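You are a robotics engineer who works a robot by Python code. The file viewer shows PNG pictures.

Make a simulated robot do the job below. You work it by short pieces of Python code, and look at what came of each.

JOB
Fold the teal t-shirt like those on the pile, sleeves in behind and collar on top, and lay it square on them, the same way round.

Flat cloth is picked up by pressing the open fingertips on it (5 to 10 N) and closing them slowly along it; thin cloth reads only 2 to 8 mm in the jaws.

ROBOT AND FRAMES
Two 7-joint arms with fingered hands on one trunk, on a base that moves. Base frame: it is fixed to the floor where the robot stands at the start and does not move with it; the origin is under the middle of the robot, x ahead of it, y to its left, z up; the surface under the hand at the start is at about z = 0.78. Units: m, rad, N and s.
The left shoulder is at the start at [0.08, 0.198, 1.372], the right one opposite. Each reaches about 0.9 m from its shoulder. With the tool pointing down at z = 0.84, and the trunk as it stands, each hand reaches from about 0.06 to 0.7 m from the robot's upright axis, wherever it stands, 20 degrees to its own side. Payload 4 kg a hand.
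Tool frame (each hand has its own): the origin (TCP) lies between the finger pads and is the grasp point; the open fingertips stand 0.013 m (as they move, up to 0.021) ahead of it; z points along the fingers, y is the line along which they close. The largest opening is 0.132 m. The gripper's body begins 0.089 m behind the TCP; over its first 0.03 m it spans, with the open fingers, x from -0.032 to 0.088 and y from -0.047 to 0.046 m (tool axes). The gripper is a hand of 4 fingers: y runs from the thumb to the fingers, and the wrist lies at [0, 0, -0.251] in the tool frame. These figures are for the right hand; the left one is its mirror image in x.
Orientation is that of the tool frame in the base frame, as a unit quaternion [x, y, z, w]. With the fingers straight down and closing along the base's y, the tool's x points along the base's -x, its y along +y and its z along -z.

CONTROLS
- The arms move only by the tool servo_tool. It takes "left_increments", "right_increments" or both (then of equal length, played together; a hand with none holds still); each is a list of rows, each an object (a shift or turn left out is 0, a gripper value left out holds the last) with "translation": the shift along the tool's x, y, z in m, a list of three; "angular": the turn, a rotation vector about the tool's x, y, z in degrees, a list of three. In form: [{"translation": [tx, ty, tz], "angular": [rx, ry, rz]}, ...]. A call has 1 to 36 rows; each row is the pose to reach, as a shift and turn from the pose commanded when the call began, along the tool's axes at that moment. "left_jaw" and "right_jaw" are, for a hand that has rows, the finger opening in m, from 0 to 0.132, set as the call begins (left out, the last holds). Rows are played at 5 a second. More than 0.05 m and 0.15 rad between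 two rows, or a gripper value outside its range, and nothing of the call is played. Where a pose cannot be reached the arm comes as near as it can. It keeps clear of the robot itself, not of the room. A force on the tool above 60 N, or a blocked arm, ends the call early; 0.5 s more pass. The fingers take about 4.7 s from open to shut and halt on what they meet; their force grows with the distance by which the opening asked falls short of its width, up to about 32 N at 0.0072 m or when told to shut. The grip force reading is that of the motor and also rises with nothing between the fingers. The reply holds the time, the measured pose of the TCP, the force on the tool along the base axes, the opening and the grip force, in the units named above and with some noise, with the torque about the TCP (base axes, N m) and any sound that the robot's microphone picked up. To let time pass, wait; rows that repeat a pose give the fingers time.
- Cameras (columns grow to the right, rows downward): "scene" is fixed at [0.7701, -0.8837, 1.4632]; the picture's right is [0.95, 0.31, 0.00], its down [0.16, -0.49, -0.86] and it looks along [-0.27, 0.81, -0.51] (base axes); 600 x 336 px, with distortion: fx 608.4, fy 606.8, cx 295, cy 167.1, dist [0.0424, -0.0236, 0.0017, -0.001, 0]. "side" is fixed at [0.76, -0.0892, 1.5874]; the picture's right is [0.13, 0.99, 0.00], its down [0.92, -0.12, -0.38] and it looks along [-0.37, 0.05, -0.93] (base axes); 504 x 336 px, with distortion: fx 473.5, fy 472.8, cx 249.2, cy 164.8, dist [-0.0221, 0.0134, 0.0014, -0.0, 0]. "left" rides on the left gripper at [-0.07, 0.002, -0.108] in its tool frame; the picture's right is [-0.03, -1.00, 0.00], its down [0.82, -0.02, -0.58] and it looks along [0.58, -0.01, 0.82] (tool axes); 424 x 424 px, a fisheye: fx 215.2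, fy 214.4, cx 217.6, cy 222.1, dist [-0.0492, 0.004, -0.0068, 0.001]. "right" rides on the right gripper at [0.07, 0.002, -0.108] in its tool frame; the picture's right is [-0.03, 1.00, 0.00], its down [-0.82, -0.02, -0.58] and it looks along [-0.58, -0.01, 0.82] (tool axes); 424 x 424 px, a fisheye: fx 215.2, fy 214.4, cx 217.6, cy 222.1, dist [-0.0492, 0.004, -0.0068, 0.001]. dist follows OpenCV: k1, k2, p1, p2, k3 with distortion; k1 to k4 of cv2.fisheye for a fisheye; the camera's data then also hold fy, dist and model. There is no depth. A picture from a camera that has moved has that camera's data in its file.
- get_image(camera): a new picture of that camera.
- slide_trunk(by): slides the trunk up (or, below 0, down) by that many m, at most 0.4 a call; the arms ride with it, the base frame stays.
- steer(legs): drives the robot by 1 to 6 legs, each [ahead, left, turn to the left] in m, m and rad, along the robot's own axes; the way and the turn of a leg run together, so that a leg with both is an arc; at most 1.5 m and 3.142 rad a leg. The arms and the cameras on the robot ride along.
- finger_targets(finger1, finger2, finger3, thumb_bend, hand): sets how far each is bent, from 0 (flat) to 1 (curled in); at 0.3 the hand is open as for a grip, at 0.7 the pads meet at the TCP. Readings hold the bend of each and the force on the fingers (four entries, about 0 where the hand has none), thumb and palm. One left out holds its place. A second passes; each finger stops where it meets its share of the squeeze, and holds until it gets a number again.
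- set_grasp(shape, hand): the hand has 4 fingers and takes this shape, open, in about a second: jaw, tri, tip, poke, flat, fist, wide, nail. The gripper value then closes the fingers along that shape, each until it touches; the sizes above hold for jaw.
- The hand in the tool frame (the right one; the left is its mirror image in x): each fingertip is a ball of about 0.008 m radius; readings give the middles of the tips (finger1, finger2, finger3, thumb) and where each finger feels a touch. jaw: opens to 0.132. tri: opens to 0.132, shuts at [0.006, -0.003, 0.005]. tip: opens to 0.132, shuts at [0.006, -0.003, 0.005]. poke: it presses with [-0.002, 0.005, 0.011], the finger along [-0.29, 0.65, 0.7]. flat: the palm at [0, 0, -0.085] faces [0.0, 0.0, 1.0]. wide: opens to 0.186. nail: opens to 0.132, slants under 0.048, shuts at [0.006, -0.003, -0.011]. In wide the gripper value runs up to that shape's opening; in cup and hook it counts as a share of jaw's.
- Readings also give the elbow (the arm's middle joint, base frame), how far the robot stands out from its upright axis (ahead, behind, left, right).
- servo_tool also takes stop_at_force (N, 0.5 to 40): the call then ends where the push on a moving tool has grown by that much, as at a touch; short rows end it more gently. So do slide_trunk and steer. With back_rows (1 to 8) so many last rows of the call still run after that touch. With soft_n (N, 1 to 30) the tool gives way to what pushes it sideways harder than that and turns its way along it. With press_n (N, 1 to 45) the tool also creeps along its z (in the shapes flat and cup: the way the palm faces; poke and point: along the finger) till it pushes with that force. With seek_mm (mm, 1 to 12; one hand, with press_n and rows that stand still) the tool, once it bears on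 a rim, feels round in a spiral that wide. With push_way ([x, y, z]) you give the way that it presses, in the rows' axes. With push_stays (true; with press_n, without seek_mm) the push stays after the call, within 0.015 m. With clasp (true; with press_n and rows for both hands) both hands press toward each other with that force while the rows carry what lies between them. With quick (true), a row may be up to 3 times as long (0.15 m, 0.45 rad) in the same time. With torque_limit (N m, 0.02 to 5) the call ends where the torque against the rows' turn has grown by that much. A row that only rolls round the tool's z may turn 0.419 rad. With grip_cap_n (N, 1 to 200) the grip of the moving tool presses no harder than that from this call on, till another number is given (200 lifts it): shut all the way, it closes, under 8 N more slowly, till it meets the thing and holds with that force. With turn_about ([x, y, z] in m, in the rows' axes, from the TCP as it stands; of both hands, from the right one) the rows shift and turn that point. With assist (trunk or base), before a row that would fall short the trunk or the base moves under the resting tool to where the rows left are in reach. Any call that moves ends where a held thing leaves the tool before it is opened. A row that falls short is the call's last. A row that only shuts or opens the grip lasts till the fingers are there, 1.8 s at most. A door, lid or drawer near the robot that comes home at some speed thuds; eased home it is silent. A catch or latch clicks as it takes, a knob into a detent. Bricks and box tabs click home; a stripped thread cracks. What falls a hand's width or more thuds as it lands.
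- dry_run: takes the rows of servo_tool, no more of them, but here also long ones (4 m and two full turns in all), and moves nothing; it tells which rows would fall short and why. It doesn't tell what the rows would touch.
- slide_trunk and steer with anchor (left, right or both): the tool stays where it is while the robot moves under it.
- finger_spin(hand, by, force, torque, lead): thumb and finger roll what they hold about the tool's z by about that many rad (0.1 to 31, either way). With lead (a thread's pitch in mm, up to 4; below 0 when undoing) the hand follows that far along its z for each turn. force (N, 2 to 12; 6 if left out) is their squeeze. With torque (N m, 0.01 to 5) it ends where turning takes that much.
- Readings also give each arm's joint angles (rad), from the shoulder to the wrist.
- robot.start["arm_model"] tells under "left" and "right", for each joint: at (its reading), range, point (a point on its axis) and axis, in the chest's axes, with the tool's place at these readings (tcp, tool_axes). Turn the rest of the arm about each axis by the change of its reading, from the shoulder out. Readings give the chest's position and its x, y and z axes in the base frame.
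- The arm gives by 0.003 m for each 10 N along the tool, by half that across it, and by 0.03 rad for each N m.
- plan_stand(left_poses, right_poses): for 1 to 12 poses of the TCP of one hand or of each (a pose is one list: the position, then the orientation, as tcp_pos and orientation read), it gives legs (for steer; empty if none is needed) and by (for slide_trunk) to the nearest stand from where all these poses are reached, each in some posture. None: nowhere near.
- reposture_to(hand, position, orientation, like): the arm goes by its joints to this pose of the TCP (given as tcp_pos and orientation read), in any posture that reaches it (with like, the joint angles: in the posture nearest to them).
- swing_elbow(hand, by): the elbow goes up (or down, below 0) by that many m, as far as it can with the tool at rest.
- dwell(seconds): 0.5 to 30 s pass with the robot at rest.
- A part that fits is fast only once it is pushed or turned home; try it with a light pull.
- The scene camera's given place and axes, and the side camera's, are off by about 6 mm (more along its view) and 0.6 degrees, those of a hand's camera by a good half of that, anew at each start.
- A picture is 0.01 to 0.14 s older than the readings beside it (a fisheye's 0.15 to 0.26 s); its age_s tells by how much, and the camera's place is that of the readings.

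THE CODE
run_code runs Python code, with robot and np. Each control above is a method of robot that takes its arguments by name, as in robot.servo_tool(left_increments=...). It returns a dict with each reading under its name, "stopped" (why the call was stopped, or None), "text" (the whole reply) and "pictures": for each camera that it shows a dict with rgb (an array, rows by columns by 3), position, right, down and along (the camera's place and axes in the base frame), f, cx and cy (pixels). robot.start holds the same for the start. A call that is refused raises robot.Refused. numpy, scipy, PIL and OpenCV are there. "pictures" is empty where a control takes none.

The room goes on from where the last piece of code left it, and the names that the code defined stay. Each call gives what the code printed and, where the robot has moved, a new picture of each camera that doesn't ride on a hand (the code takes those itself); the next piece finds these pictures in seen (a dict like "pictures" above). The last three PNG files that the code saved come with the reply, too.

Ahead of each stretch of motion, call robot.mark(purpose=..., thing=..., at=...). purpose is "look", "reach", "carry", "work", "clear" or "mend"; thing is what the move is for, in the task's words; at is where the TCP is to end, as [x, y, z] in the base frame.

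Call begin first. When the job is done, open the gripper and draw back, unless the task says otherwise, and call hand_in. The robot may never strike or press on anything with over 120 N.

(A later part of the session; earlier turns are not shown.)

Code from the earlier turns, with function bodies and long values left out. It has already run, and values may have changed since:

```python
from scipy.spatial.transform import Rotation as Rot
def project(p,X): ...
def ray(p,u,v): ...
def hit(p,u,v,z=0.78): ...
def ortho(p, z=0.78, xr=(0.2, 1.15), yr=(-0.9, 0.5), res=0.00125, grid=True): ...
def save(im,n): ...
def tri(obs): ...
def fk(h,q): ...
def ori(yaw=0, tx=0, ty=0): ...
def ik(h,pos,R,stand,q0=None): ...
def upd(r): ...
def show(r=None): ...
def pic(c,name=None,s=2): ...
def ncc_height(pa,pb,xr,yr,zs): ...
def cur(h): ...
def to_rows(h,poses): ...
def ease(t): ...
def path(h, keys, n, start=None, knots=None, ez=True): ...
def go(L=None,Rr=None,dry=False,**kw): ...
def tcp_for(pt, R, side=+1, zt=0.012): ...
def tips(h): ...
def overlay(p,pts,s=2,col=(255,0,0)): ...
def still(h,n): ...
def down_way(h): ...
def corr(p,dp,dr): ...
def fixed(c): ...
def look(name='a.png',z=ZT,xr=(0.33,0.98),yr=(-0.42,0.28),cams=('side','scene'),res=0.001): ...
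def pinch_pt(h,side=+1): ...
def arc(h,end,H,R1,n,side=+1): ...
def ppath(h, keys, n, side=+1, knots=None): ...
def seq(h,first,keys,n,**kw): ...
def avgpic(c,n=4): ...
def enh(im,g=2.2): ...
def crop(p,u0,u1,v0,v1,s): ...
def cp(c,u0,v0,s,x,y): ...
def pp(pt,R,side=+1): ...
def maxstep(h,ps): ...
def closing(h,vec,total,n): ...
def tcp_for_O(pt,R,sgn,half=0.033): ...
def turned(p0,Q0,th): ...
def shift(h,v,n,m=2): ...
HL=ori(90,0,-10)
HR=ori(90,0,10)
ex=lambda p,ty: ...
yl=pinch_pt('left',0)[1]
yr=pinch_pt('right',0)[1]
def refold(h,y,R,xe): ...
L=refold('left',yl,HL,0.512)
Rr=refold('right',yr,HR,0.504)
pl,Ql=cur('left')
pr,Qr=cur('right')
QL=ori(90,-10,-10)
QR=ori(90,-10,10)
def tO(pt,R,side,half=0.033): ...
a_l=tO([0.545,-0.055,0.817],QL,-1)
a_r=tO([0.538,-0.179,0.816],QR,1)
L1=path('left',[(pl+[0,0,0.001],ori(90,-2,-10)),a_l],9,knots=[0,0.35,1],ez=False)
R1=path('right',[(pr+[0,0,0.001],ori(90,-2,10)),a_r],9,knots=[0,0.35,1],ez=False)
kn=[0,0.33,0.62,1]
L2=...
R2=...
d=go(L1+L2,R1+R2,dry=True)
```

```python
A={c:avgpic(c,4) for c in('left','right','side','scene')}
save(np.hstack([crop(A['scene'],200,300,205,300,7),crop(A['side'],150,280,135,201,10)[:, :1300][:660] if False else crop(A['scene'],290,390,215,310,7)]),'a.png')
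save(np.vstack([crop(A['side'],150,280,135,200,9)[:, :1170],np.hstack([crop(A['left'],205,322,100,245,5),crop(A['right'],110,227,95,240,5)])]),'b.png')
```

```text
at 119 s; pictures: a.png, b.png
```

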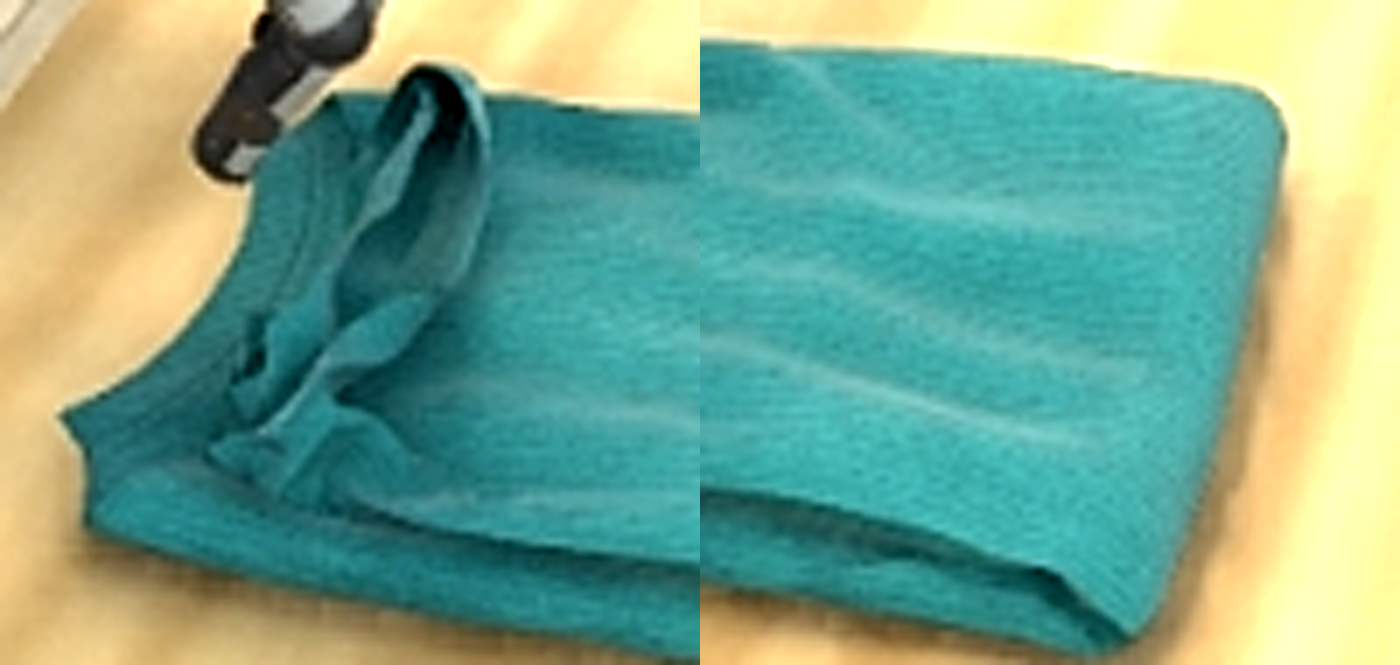

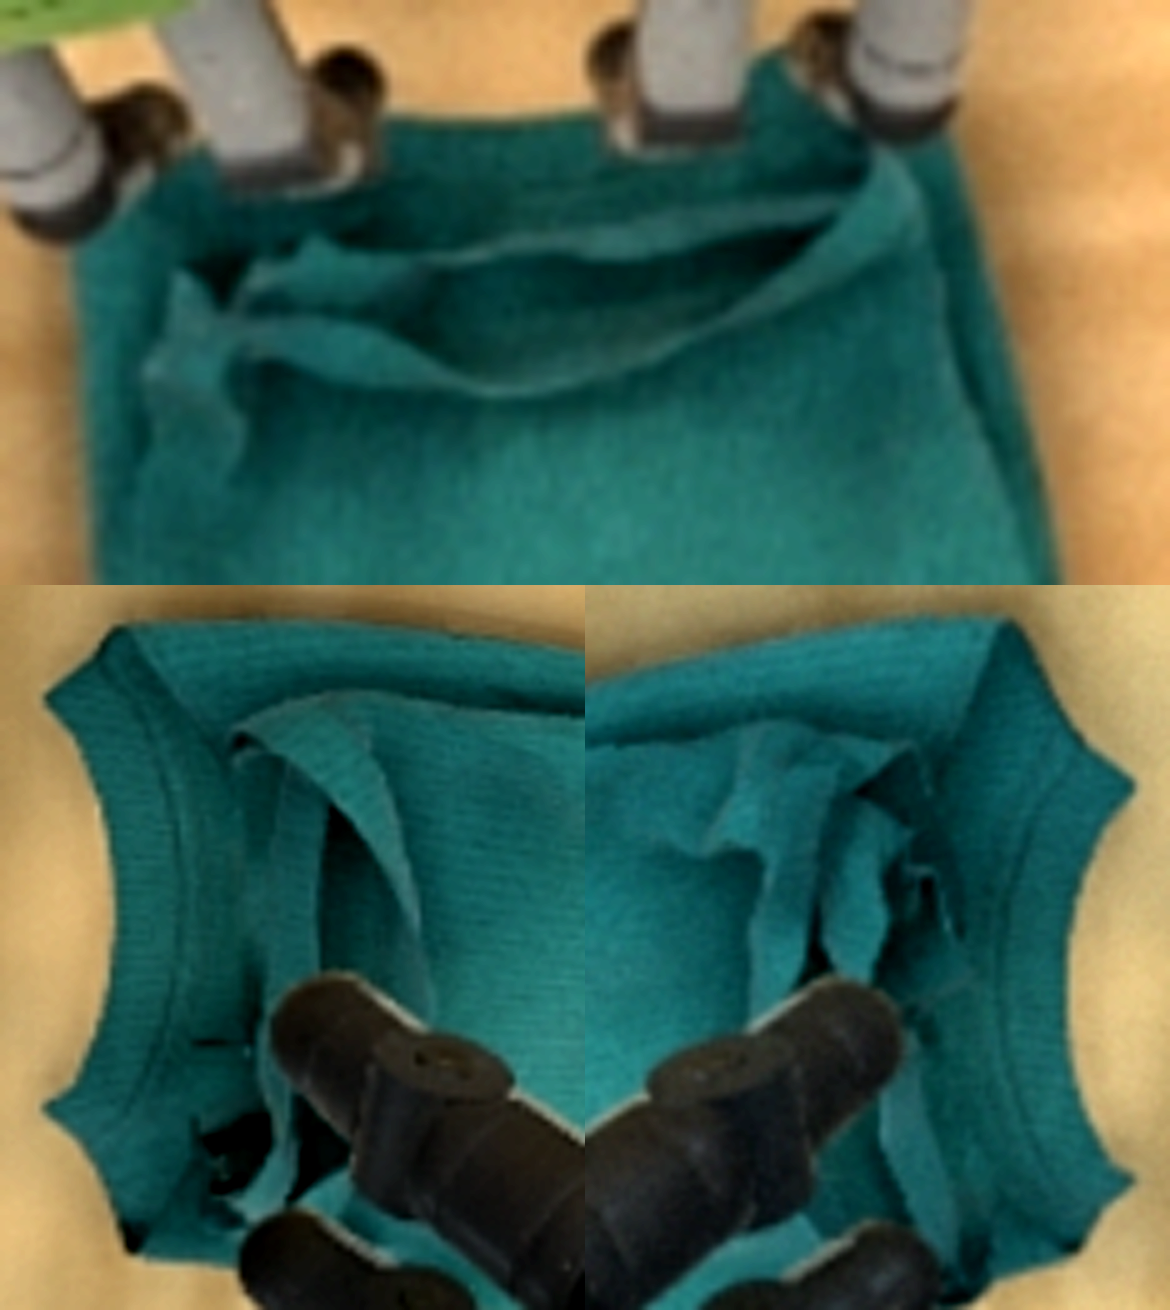

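```python
QL=ori(90,-18,-9); QR=ori(90,-18,9)
def sweep(h,Q,side,y):
    f=lambda x,z: tO([x,y,z],Q,side,0.029)
    a=path(h,[f(0.485,0.86),f(0.492,0.812)],7)
    b=path(h,[f(0.452,0.805),f(0.42,0.799),f(0.385,0.796),f(0.385,0.86)],15,start=a[-1],knots=[0,0.24,0.45,0.68,1])
    return a+b
L=sweep('left',QL,-1,-0.054); Rr=sweep('right',QR,1,-0.174)
GL=ori(90,-5,-4); GR=ori(90,-5,4)
gl=tO([0.647,-0.032,0.789],GL,-1,0.029)[0]; gr=tO([0.653,-0.189,0.789],GR,1,0.029)[0]
L+=path('left',[(np.array([0.48,-0.06,0.905]),ori(90,-12,-7)),(gl+[0,0,0.06],GL)],13,start=L[-1])
Rr+=path('right',[(np.array([0.48,-0.165,0.905]),ori(90,-12,7)),(gr+[0,0,0.06],GR)],13,start=Rr[-1])
print(gl,gr,maxstep('left',L),maxstep('right',Rr))
d=go(L,Rr,dry=True)
if 'every row is in reach' in d['text']:
    robot.mark(purpose='mend',thing='smooth the curled hem of the teal t-shirt',at=L[21][0].tolist())
    r=go(L[:22],Rr[:22],left_jaw=0.042,right_jaw=0.042)
    Lrest,Rrest=L[22:],Rr[22:]
    A={c:avgpic(c,3) for c in('left','right','side','scene')}
    save(crop(A['scene'],200,390,200,315,6),'a.png'); save(crop(A['side'],140,300,125,295,6),'b.png')
```

```text
[ 0.619 -0.05   0.798] [ 0.625 -0.171  0.798] (np.float64(0.027962738903667232), 0.04542971298542255) (np.float64(0.028571932095261342), 0.04588826376352734)
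every row is in reach
left fingertips at the last pose, as now bent (base frame): [[0.585, -0.032, 0.854], [0.584, -0.068, 0.857], [0.651, -0.069, 0.851], [0.651, -0.033, 0.849]]
right fingertips at the last pose, as now bent (base frame): [[0.591, -0.19, 0.854], [0.592, -0.154, 0.856], [0.656, -0.154, 0.85], [0.657, -0.19, 0.848]]
t 124.1 stopped None base [0.2608, -0.116, 0.006] chest [0.2611, -0.1174, 1.3707]
  left [ 0.359 -0.07   0.876] z [-0.304 -0.153 -0.94 ] y [-0.952  0.028  0.303] F [1.0, -1.0, -0.2] gap 0.0413 gf 0.0 ff [0.0, 0.0, 0.0, 0.0, 0.1, 0.0] q [-0.871, -0.888, 0.506, 2.126, 2.656, 2.288, 0.099]
  right [ 0.359 -0.158  0.876] z [-0.306  0.148 -0.94 ] y [-0.952 -0.019  0.307] F [-2.3, -0.7, 0.0] gap 0.0423 gf 0.1 ff [0.0, 0.0, 0.0, 0.1, 0.0, 0.0] q [-0.897, -0.827, 0.435, 2.159, 2.646, 2.309, 0.141]
    ["left joints allow a turn about the tool's z of: [3.142, -2.967]", "right joints allow a turn about the tool's z of: [2.793, -3.142]"]
at 124 s; pictures: scene, side, a.png, b.png
```

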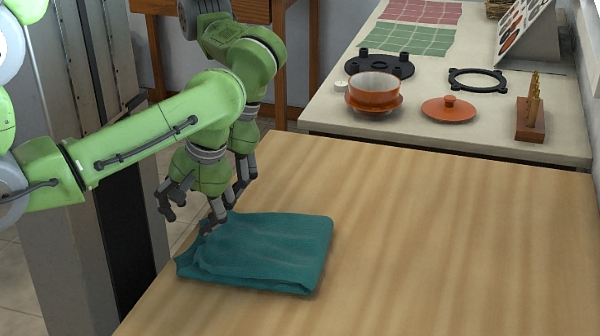

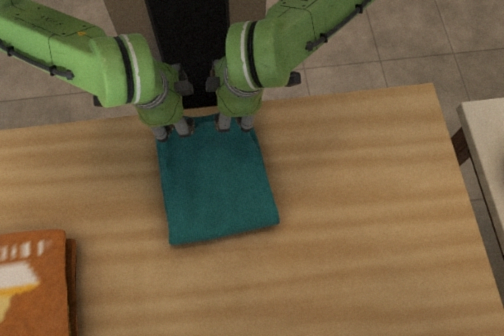

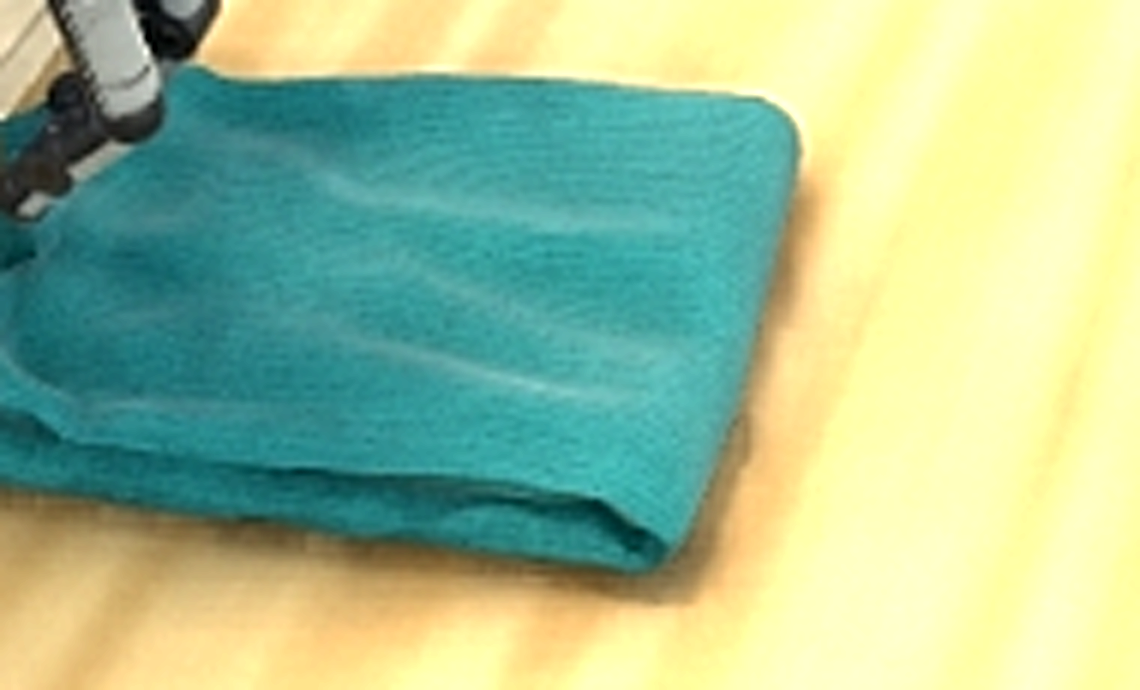

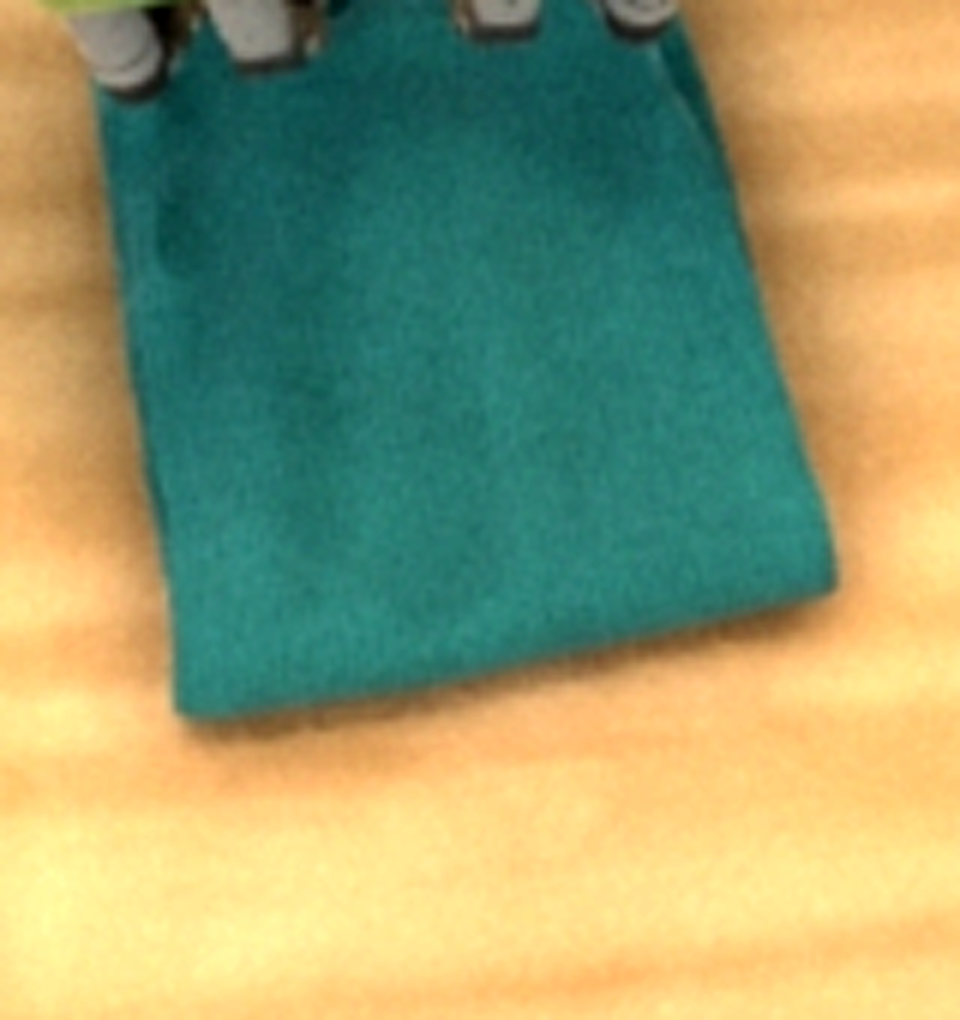

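```python
kw=dict(xr=(0.28,0.65),yr=(-0.27,0.05),res=0.0007)
save(np.vstack([np.hstack([enh(ortho(A[c],0.795,**kw),1.7) for c in cs]) for cs in(('left','right'),('side','scene'))]),'a.png')
save(np.hstack([crop(A['left'],120,424,60,300,3),crop(A['right'],0,304,60,300,3)]),'b.png')
save(crop(A['scene'],165,345,195,305,7),'c.png')
```

```text
at 124 s; pictures: a.png, b.png, c.png
```

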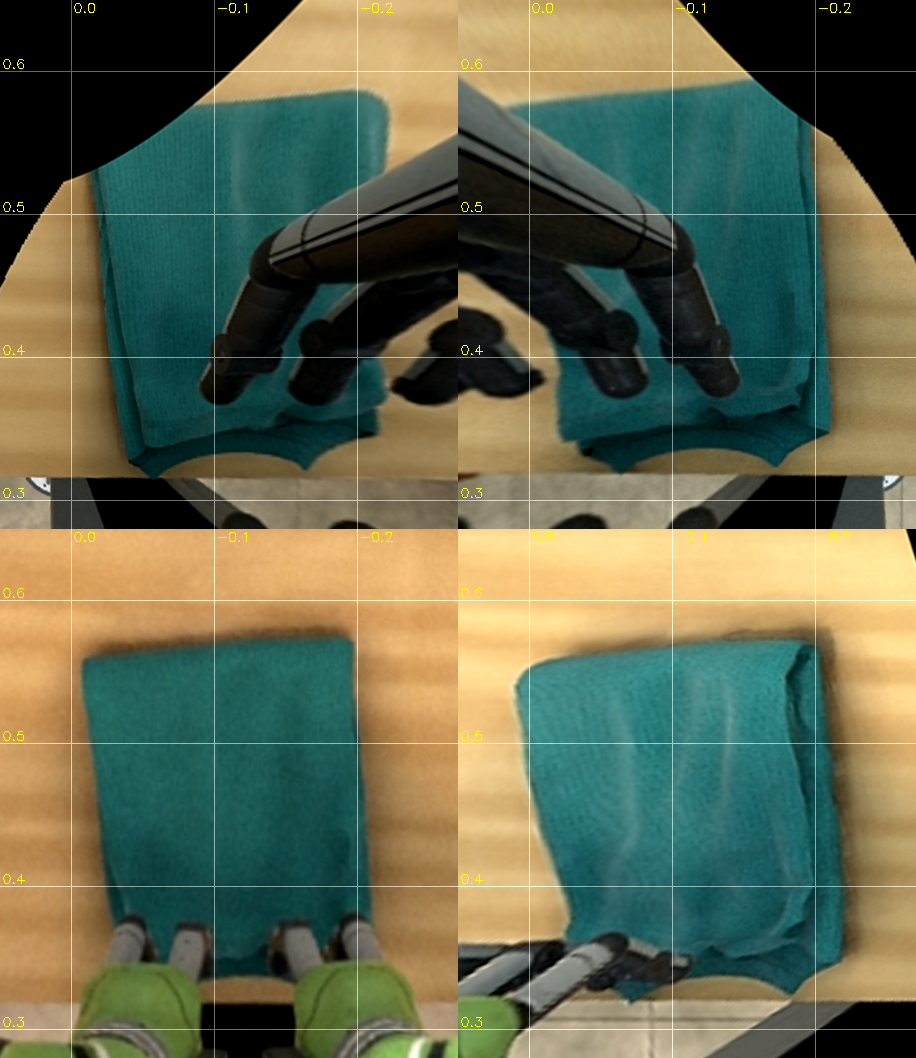

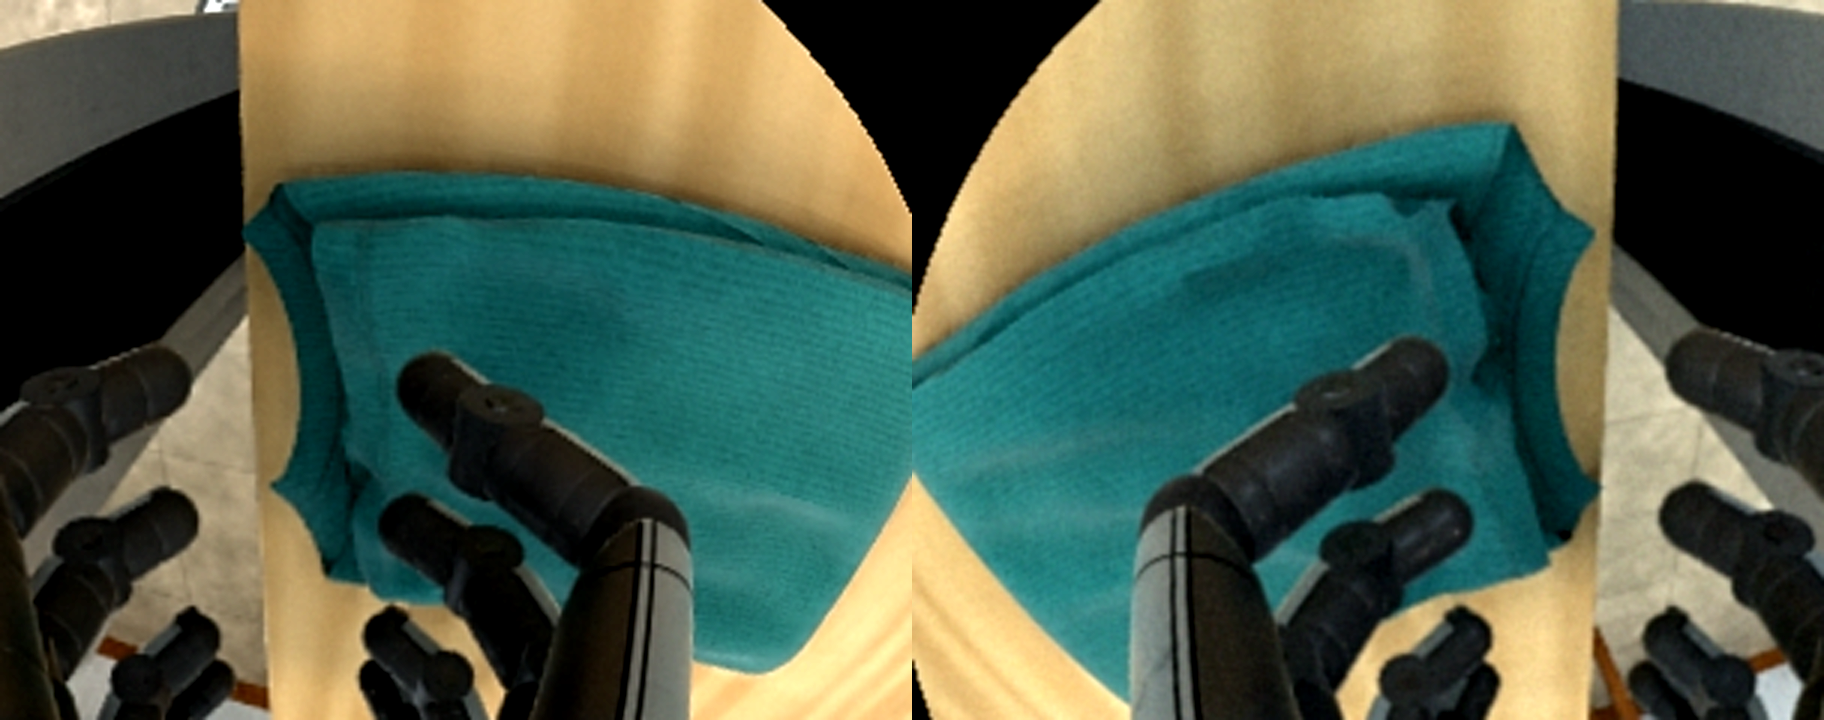

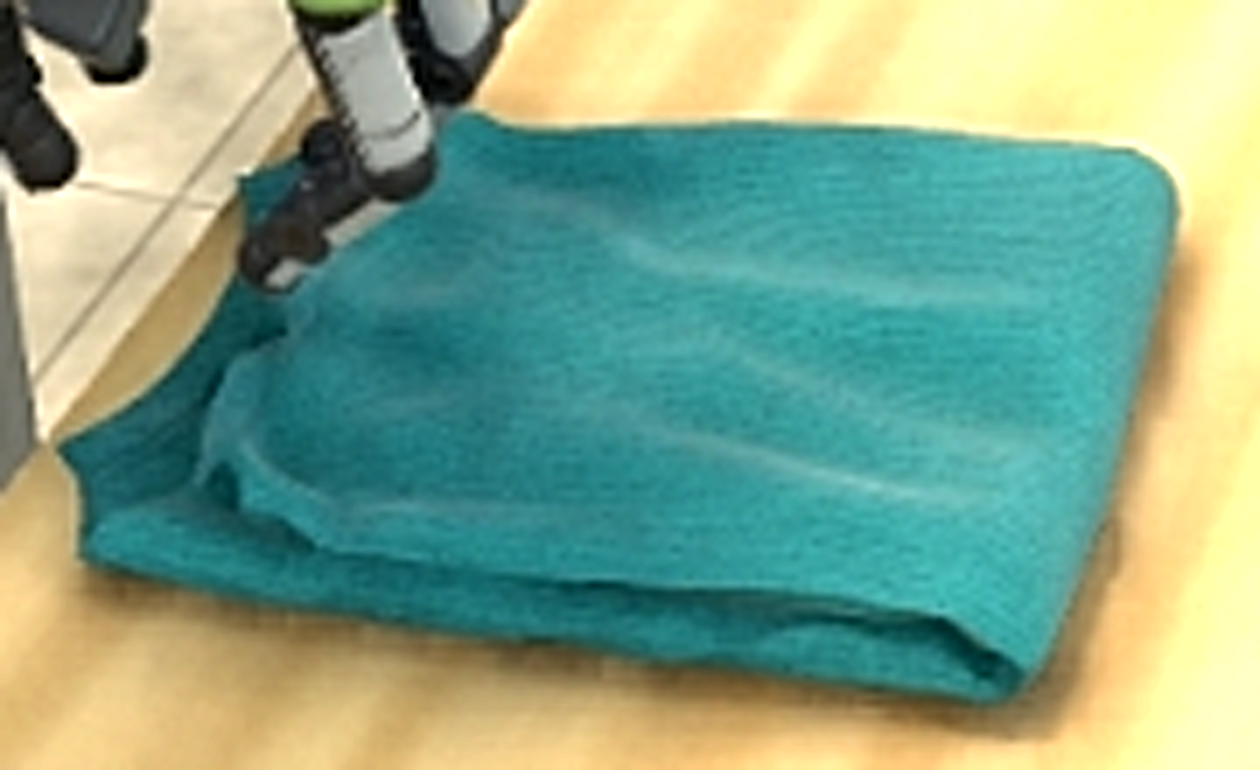

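```python
ang=np.radians(4.8); u=np.array([np.cos(ang),np.sin(ang),0]); v=np.array([-np.sin(ang),np.cos(ang),0]); E=np.array([0.567,-0.102,0])
Rz=Rot.from_euler('z',4.8,degrees=True)
GL=Rz*ori(90,-3.5,-4); GR=Rz*ori(90,-3.5,4)
gl=tO(E+0.012*u+0.078*v+[0,0,0.795],GL,-1,0.029)[0]; gr=tO(E+0.012*u-0.078*v+[0,0,0.795],GR,1,0.029)[0]
kn=[0,0.4,0.74,1]
L=path('left',[(np.array([0.46,-0.052,0.89]),ori(92,-10,-6)),(gl+[0,0,0.045],GL),(gl,GL)],17,knots=kn)
Rr=path('right',[(np.array([0.465,-0.162,0.89]),ori(92,-10,6)),(gr+[0,0,0.045],GR),(gr,GR)],17,knots=kn)
print(gl,gr)
d=go(L,Rr,dry=True)
if 'every row is in reach' in d['text']:
    robot.mark(purpose='reach',thing='fold edge of the teal t-shirt',at=gl.tolist())
    r=go(L,Rr)
    r=go(still('left',8),still('right',8),press_n=8)
    print(tips('left'),tips('right'))
    for h in('left','right'): pic(h,h[0]+'.png')
    save(crop(fixed('scene'),165,365,175,315,6),'c.png')
```

```text
[ 0.545 -0.043  0.803] [ 0.556 -0.164  0.803]
every row is in reach
left fingertips at the last pose, as now bent (base frame): [[0.515, -0.028, 0.798], [0.518, -0.064, 0.8], [0.575, -0.059, 0.796], [0.572, -0.024, 0.794]]
right fingertips at the last pose, as now bent (base frame): [[0.529, -0.183, 0.798], [0.525, -0.148, 0.801], [0.582, -0.143, 0.797], [0.586, -0.179, 0.794]]
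t 128.0 stopped None base [0.2609, -0.116, 0.006] chest [0.262, -0.1173, 1.3707]
  left [ 0.546 -0.044  0.803] z [-0.059 -0.079 -0.995] y [-0.995 -0.078  0.065] F [1.8, -0.1, 2.0] gap 0.0413 gf 0.1 ff [0.0, 0.0, 0.0, 0.0, 0.0, 0.0] q [-0.452, -0.562, 0.501, 1.731, 2.531, 2.082, -0.171]
  right [ 0.556 -0.163  0.803] z [-0.071  0.068 -0.995] y [-0.994 -0.086  0.065] F [-1.3, 0.5, 2.8] gap 0.042 gf 0.1 ff [0.1, 0.1, 0.0, 0.0, 0.0, 0.0] q [-0.518, -0.468, 0.464, 1.695, 2.505, 2.126, -0.278]
    ["left joints allow a turn about the tool's z of: [2.793, -3.142]", "right joints allow a turn about the tool's z of: [3.316, -2.793]"]
t 130.1 stopped None base [0.2609, -0.116, 0.006] chest [0.2616, -0.1174, 1.3707]
  left [ 0.546 -0.044  0.8  ] z [-0.062 -0.079 -0.995] y [-0.995 -0.078  0.068] F [1.6, 0.0, 7.9] gap 0.0416 gf 0.0 ff [0.0, 0.0, 0.0, 0.0, 0.0, 0.1] q [-0.45, -0.553, 0.494, 1.721, 2.536, 2.075, -0.168]
  right [ 0.556 -0.164  0.8  ] z [-0.074  0.068 -0.995] y [-0.994 -0.086  0.068] F [0.3, 0.2, 8.3] gap 0.0416 gf 0.0 ff [0.1, 0.0, 0.0, 0.0, 0.0, 0.0] q [-0.517, -0.463, 0.457, 1.686, 2.512, 2.115, -0.274]
    ["left joints allow a turn about the tool's z of: [2.793, -3.142]", "right joints allow a turn about the tool's z of: [3.316, -2.793]"]
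[[ 0.515 -0.029  0.795]
 [ 0.518 -0.065  0.798]
 [ 0.575 -0.06   0.793]
 [ 0.573 -0.024  0.792]] [[ 0.527 -0.182  0.796]
 [ 0.526 -0.148  0.798]
 [ 0.582 -0.143  0.795]
 [ 0.586 -0.18   0.791]]
at 130 s; pictures: scene, side, l.png, r.png, c.png
```

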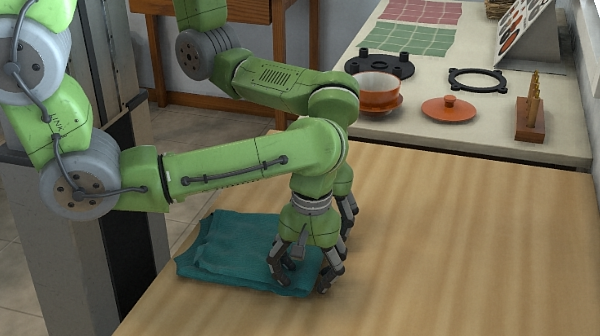

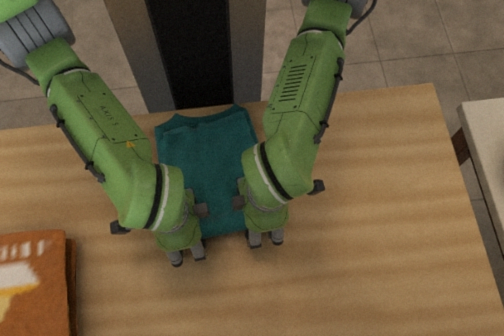

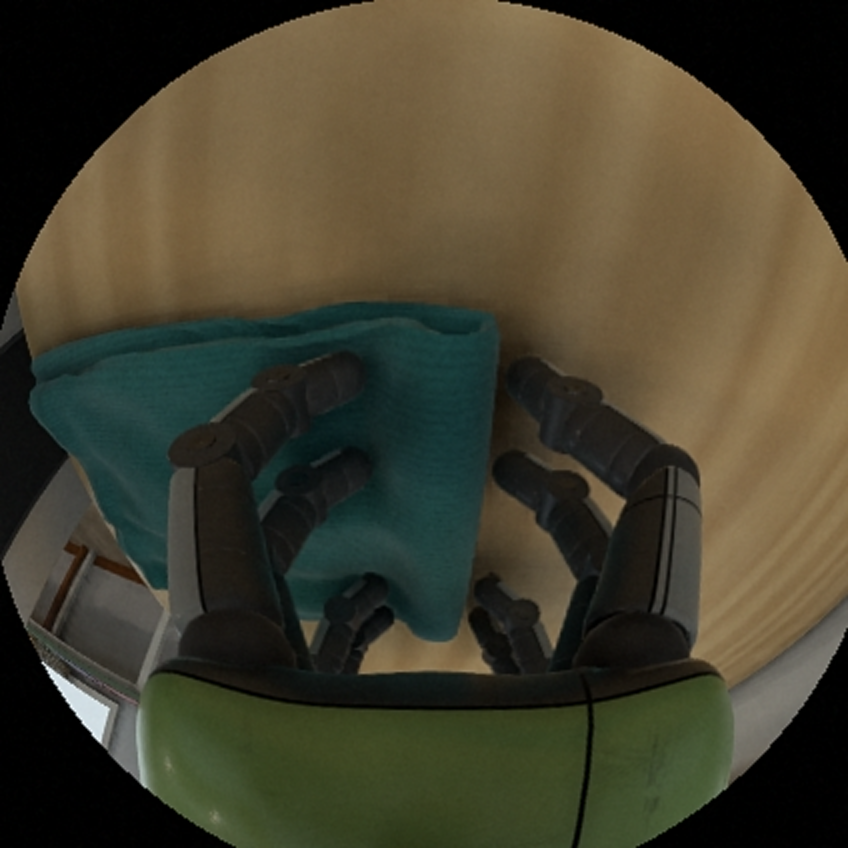

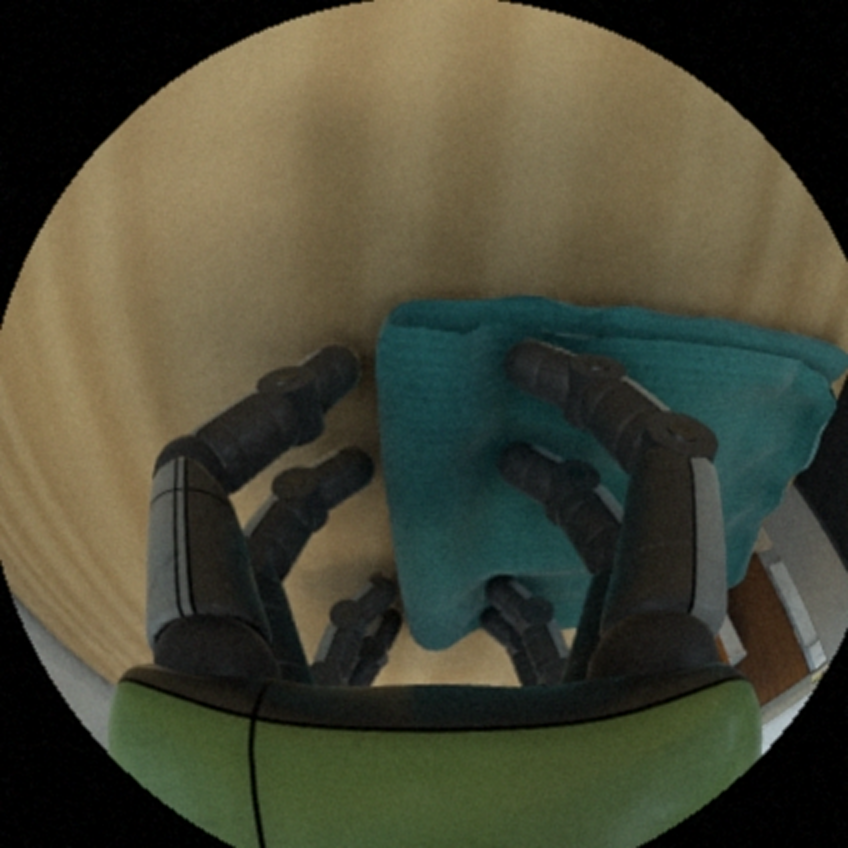

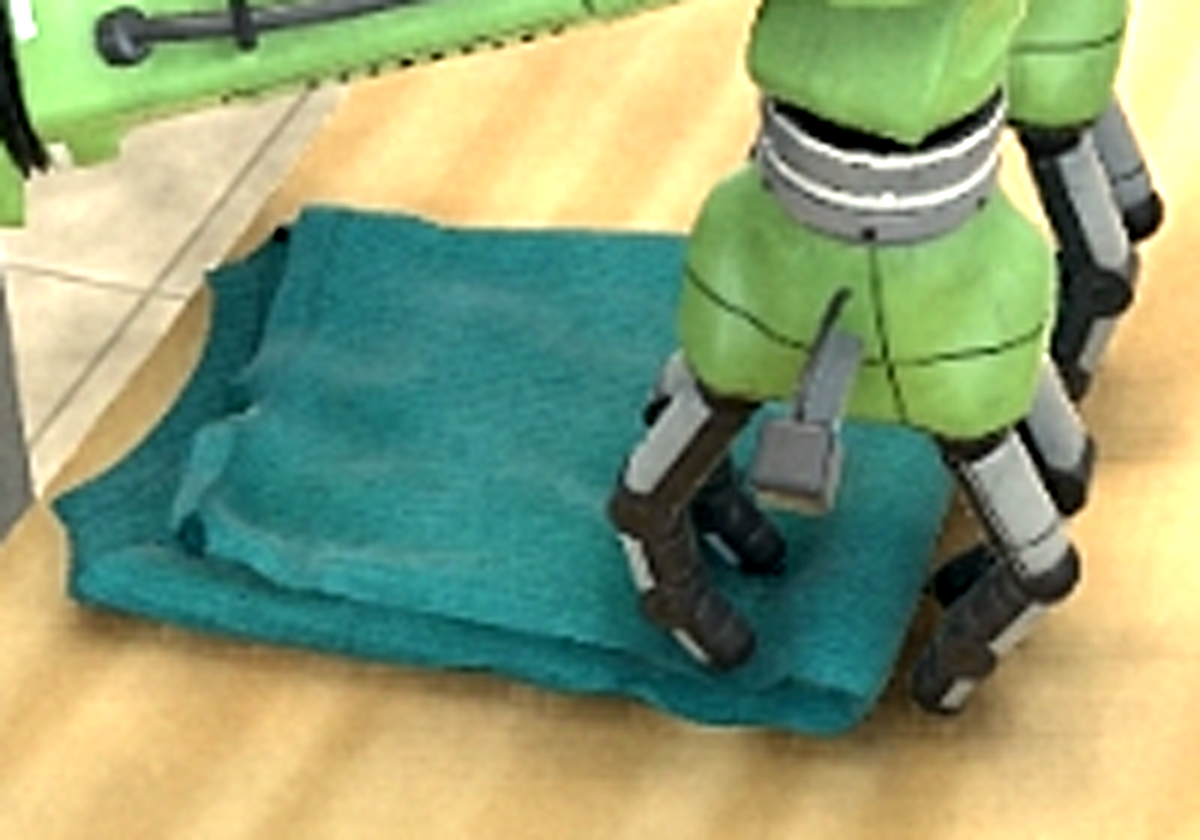

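```python
L=closing('left',-u,0.016,10); Rr=closing('right',-u,0.016,10)
robot.mark(purpose='work',thing='pinch the fold edge of the teal t-shirt',at=L[-1][0].tolist())
r=go(L,Rr,press_n=7,left_jaw=0,right_jaw=0)
print(tips('left'),tips('right'))
for h in('left','right'): pic(h,h[0]+'.png')
save(crop(fixed('scene'),165,365,175,315,6),'c.png')
```

```text
t 132.7 stopped None base [0.2608, -0.116, 0.006] chest [0.2615, -0.1173, 1.3707]
  left [ 0.53  -0.045  0.801] z [-0.06  -0.077 -0.995] y [-0.994 -0.081  0.067] F [0.7, -0.4, 5.6] gap 0.0046 gf 32.1 ff [0.0, 0.1, 0.0, 0.0, 0.1, 0.0] q [-0.487, -0.593, 0.489, 1.763, 2.541, 2.061, -0.122]
  right [ 0.54  -0.164  0.8  ] z [-0.069  0.069 -0.995] y [-0.994 -0.088  0.063] F [-0.8, 1.4, 4.9] gap 0.0063 gf 32.2 ff [0.0, 0.1, 0.1, 0.1, 0.1, 0.0] q [-0.548, -0.504, 0.452, 1.73, 2.52, 2.1, -0.237]
    ["left joints allow a turn about the tool's z of: [2.967, -3.142]", "right joints allow a turn about the tool's z of: [3.142, -2.793]"]
[[ 0.516 -0.028  0.796]
 [ 0.52  -0.065  0.799]
 [ 0.54  -0.062  0.796]
 [ 0.535 -0.027  0.795]] [[ 0.531 -0.183  0.796]
 [ 0.53  -0.147  0.798]
 [ 0.548 -0.145  0.795]
 [ 0.549 -0.182  0.794]]
at 134 s; pictures: scene, side, l.png, r.png, c.png
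```

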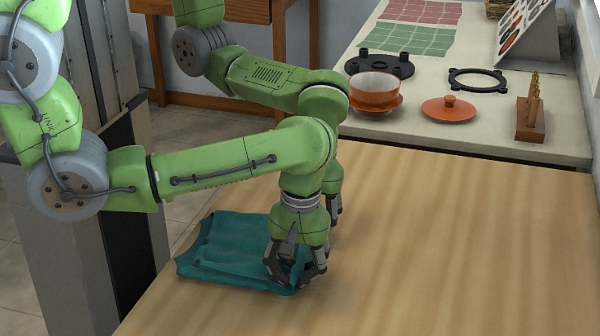

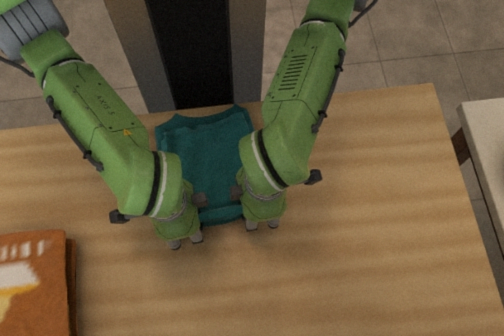

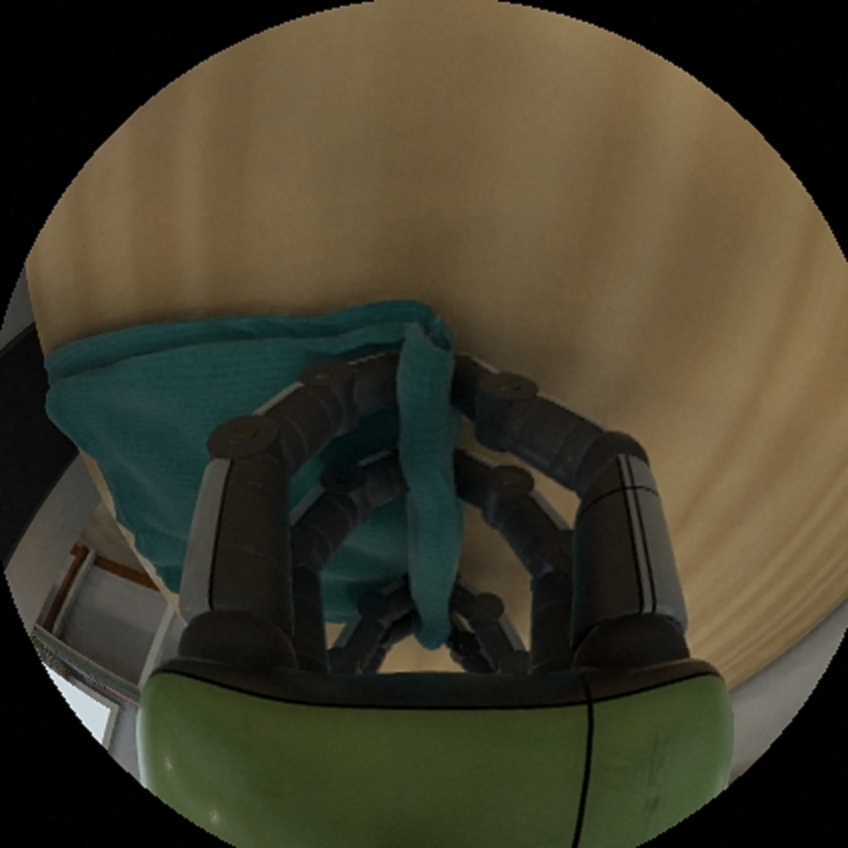

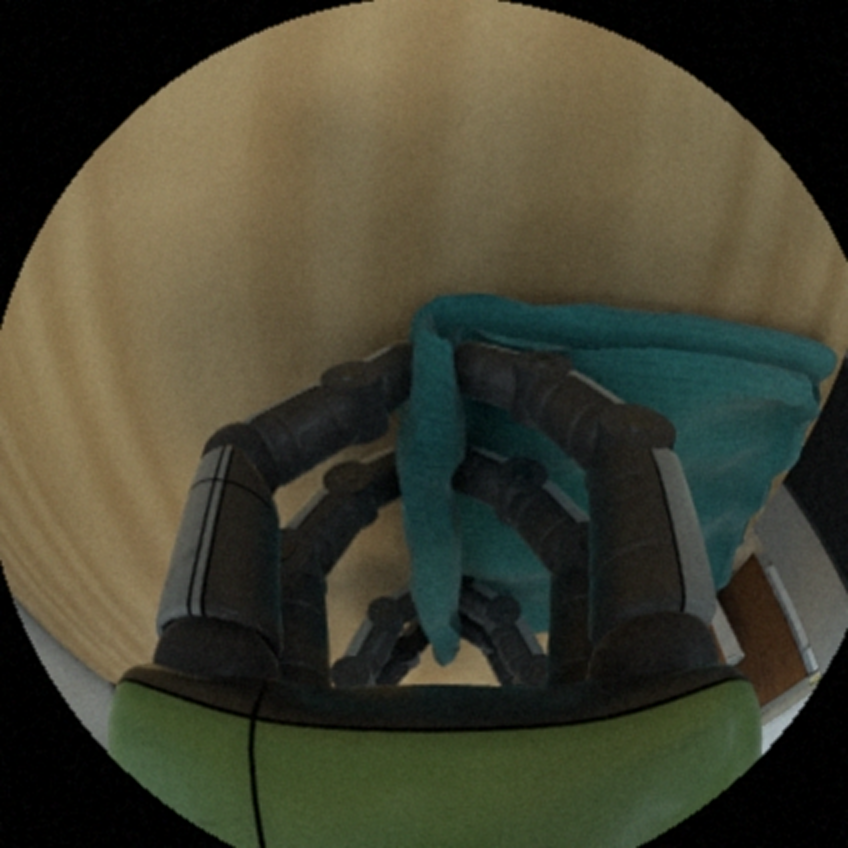

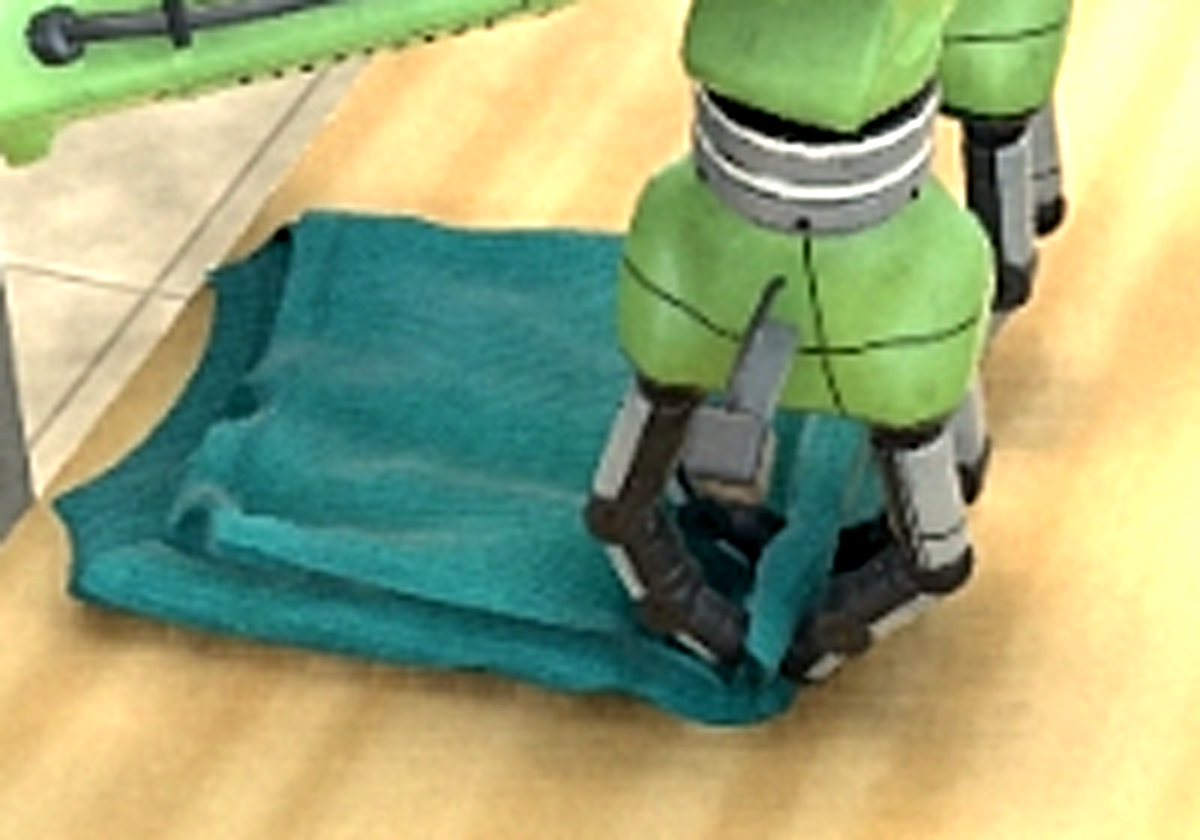

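```python
pl,Ql=cur('left'); pr,Qr=cur('right')
M0=(pl+pr)/2; Y0=Rot.from_euler('z',4.8,degrees=True)
OFF={'left':(Y0.inv().apply(pl-M0),Y0.inv()*Ql),'right':(Y0.inv().apply(pr-M0),Y0.inv()*Qr)}
for h in OFF: OFF[h][0][[0,2]]=OFF[h][0][[0,2]]
print(M0,OFF['left'][0])
def frame(yaw,tilt): return Rot.from_euler('z',yaw,degrees=True)*Rot.from_euler('y',-tilt,degrees=True)
def both(ms):
    return [[(p+F.apply(OFF[h][0]),F*OFF[h][1]) for p,F in ms] for h in('left','right')]
ms=path('left',[(M0+[0.005,0,0.10],frame(4,5)),(M0+[0.04,0,0.21],frame(2.5,13)),(np.array([0.64,M0[1],1.10]),frame(1.5,20))],22,start=(M0,frame(4.8,0)))
L,Rr=both(ms)
d=go(L,Rr,dry=True)
if 'every row is in reach' in d['text']:
    robot.mark(purpose='carry',thing='folded teal t-shirt',at=L[-1][0].tolist())
    r=go(L,Rr)
    for h in('left','right'): pic(h,h[0]+'.png')
    save(crop(fixed('scene'),240,480,40,300,4),'c.png')
```

```text
[ 0.535 -0.105  0.8  ] [-0.    0.06  0.  ]
every row is in reach
left fingertips at the last pose, as now bent (base frame): [[0.626, -0.028, 1.09], [0.627, -0.064, 1.092], [0.646, -0.064, 1.097], [0.645, -0.028, 1.096]]
right fingertips at the last pose, as now bent (base frame): [[0.632, -0.182, 1.091], [0.632, -0.146, 1.093], [0.651, -0.146, 1.098], [0.651, -0.183, 1.096]]
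t 139.8 stopped None base [0.2609, -0.116, 0.006] chest [0.2627, -0.1173, 1.3751]
  left [ 0.637 -0.046  1.099] z [ 0.279 -0.064 -0.958] y [-0.96  -0.025 -0.278] F [1.0, 0.7, -1.6] gap 0.0038 gf 31.6 ff [0.0, 0.1, 0.0, 0.0, 0.0, 0.1] q [-0.463, -0.866, 1.536, 1.656, 1.836, 2.791, -0.801]
  right [ 0.641 -0.164  1.099] z [ 0.277  0.08  -0.958] y [-0.96 -0.03 -0.28] F [-0.6, -0.5, -0.4] gap 0.0066 gf 31.8 ff [0.0, 0.0, 0.0, 0.0, 0.0, 0.1] q [-0.511, -0.82, 1.536, 1.607, 1.85, 2.775, -0.784]
    ["left joints allow a turn about the tool's z of: [2.269, -3.84]", "right joints allow a turn about the tool's z of: [3.84, -2.269]"]
at 141 s; pictures: scene, side, l.png, r.png, c.png
```

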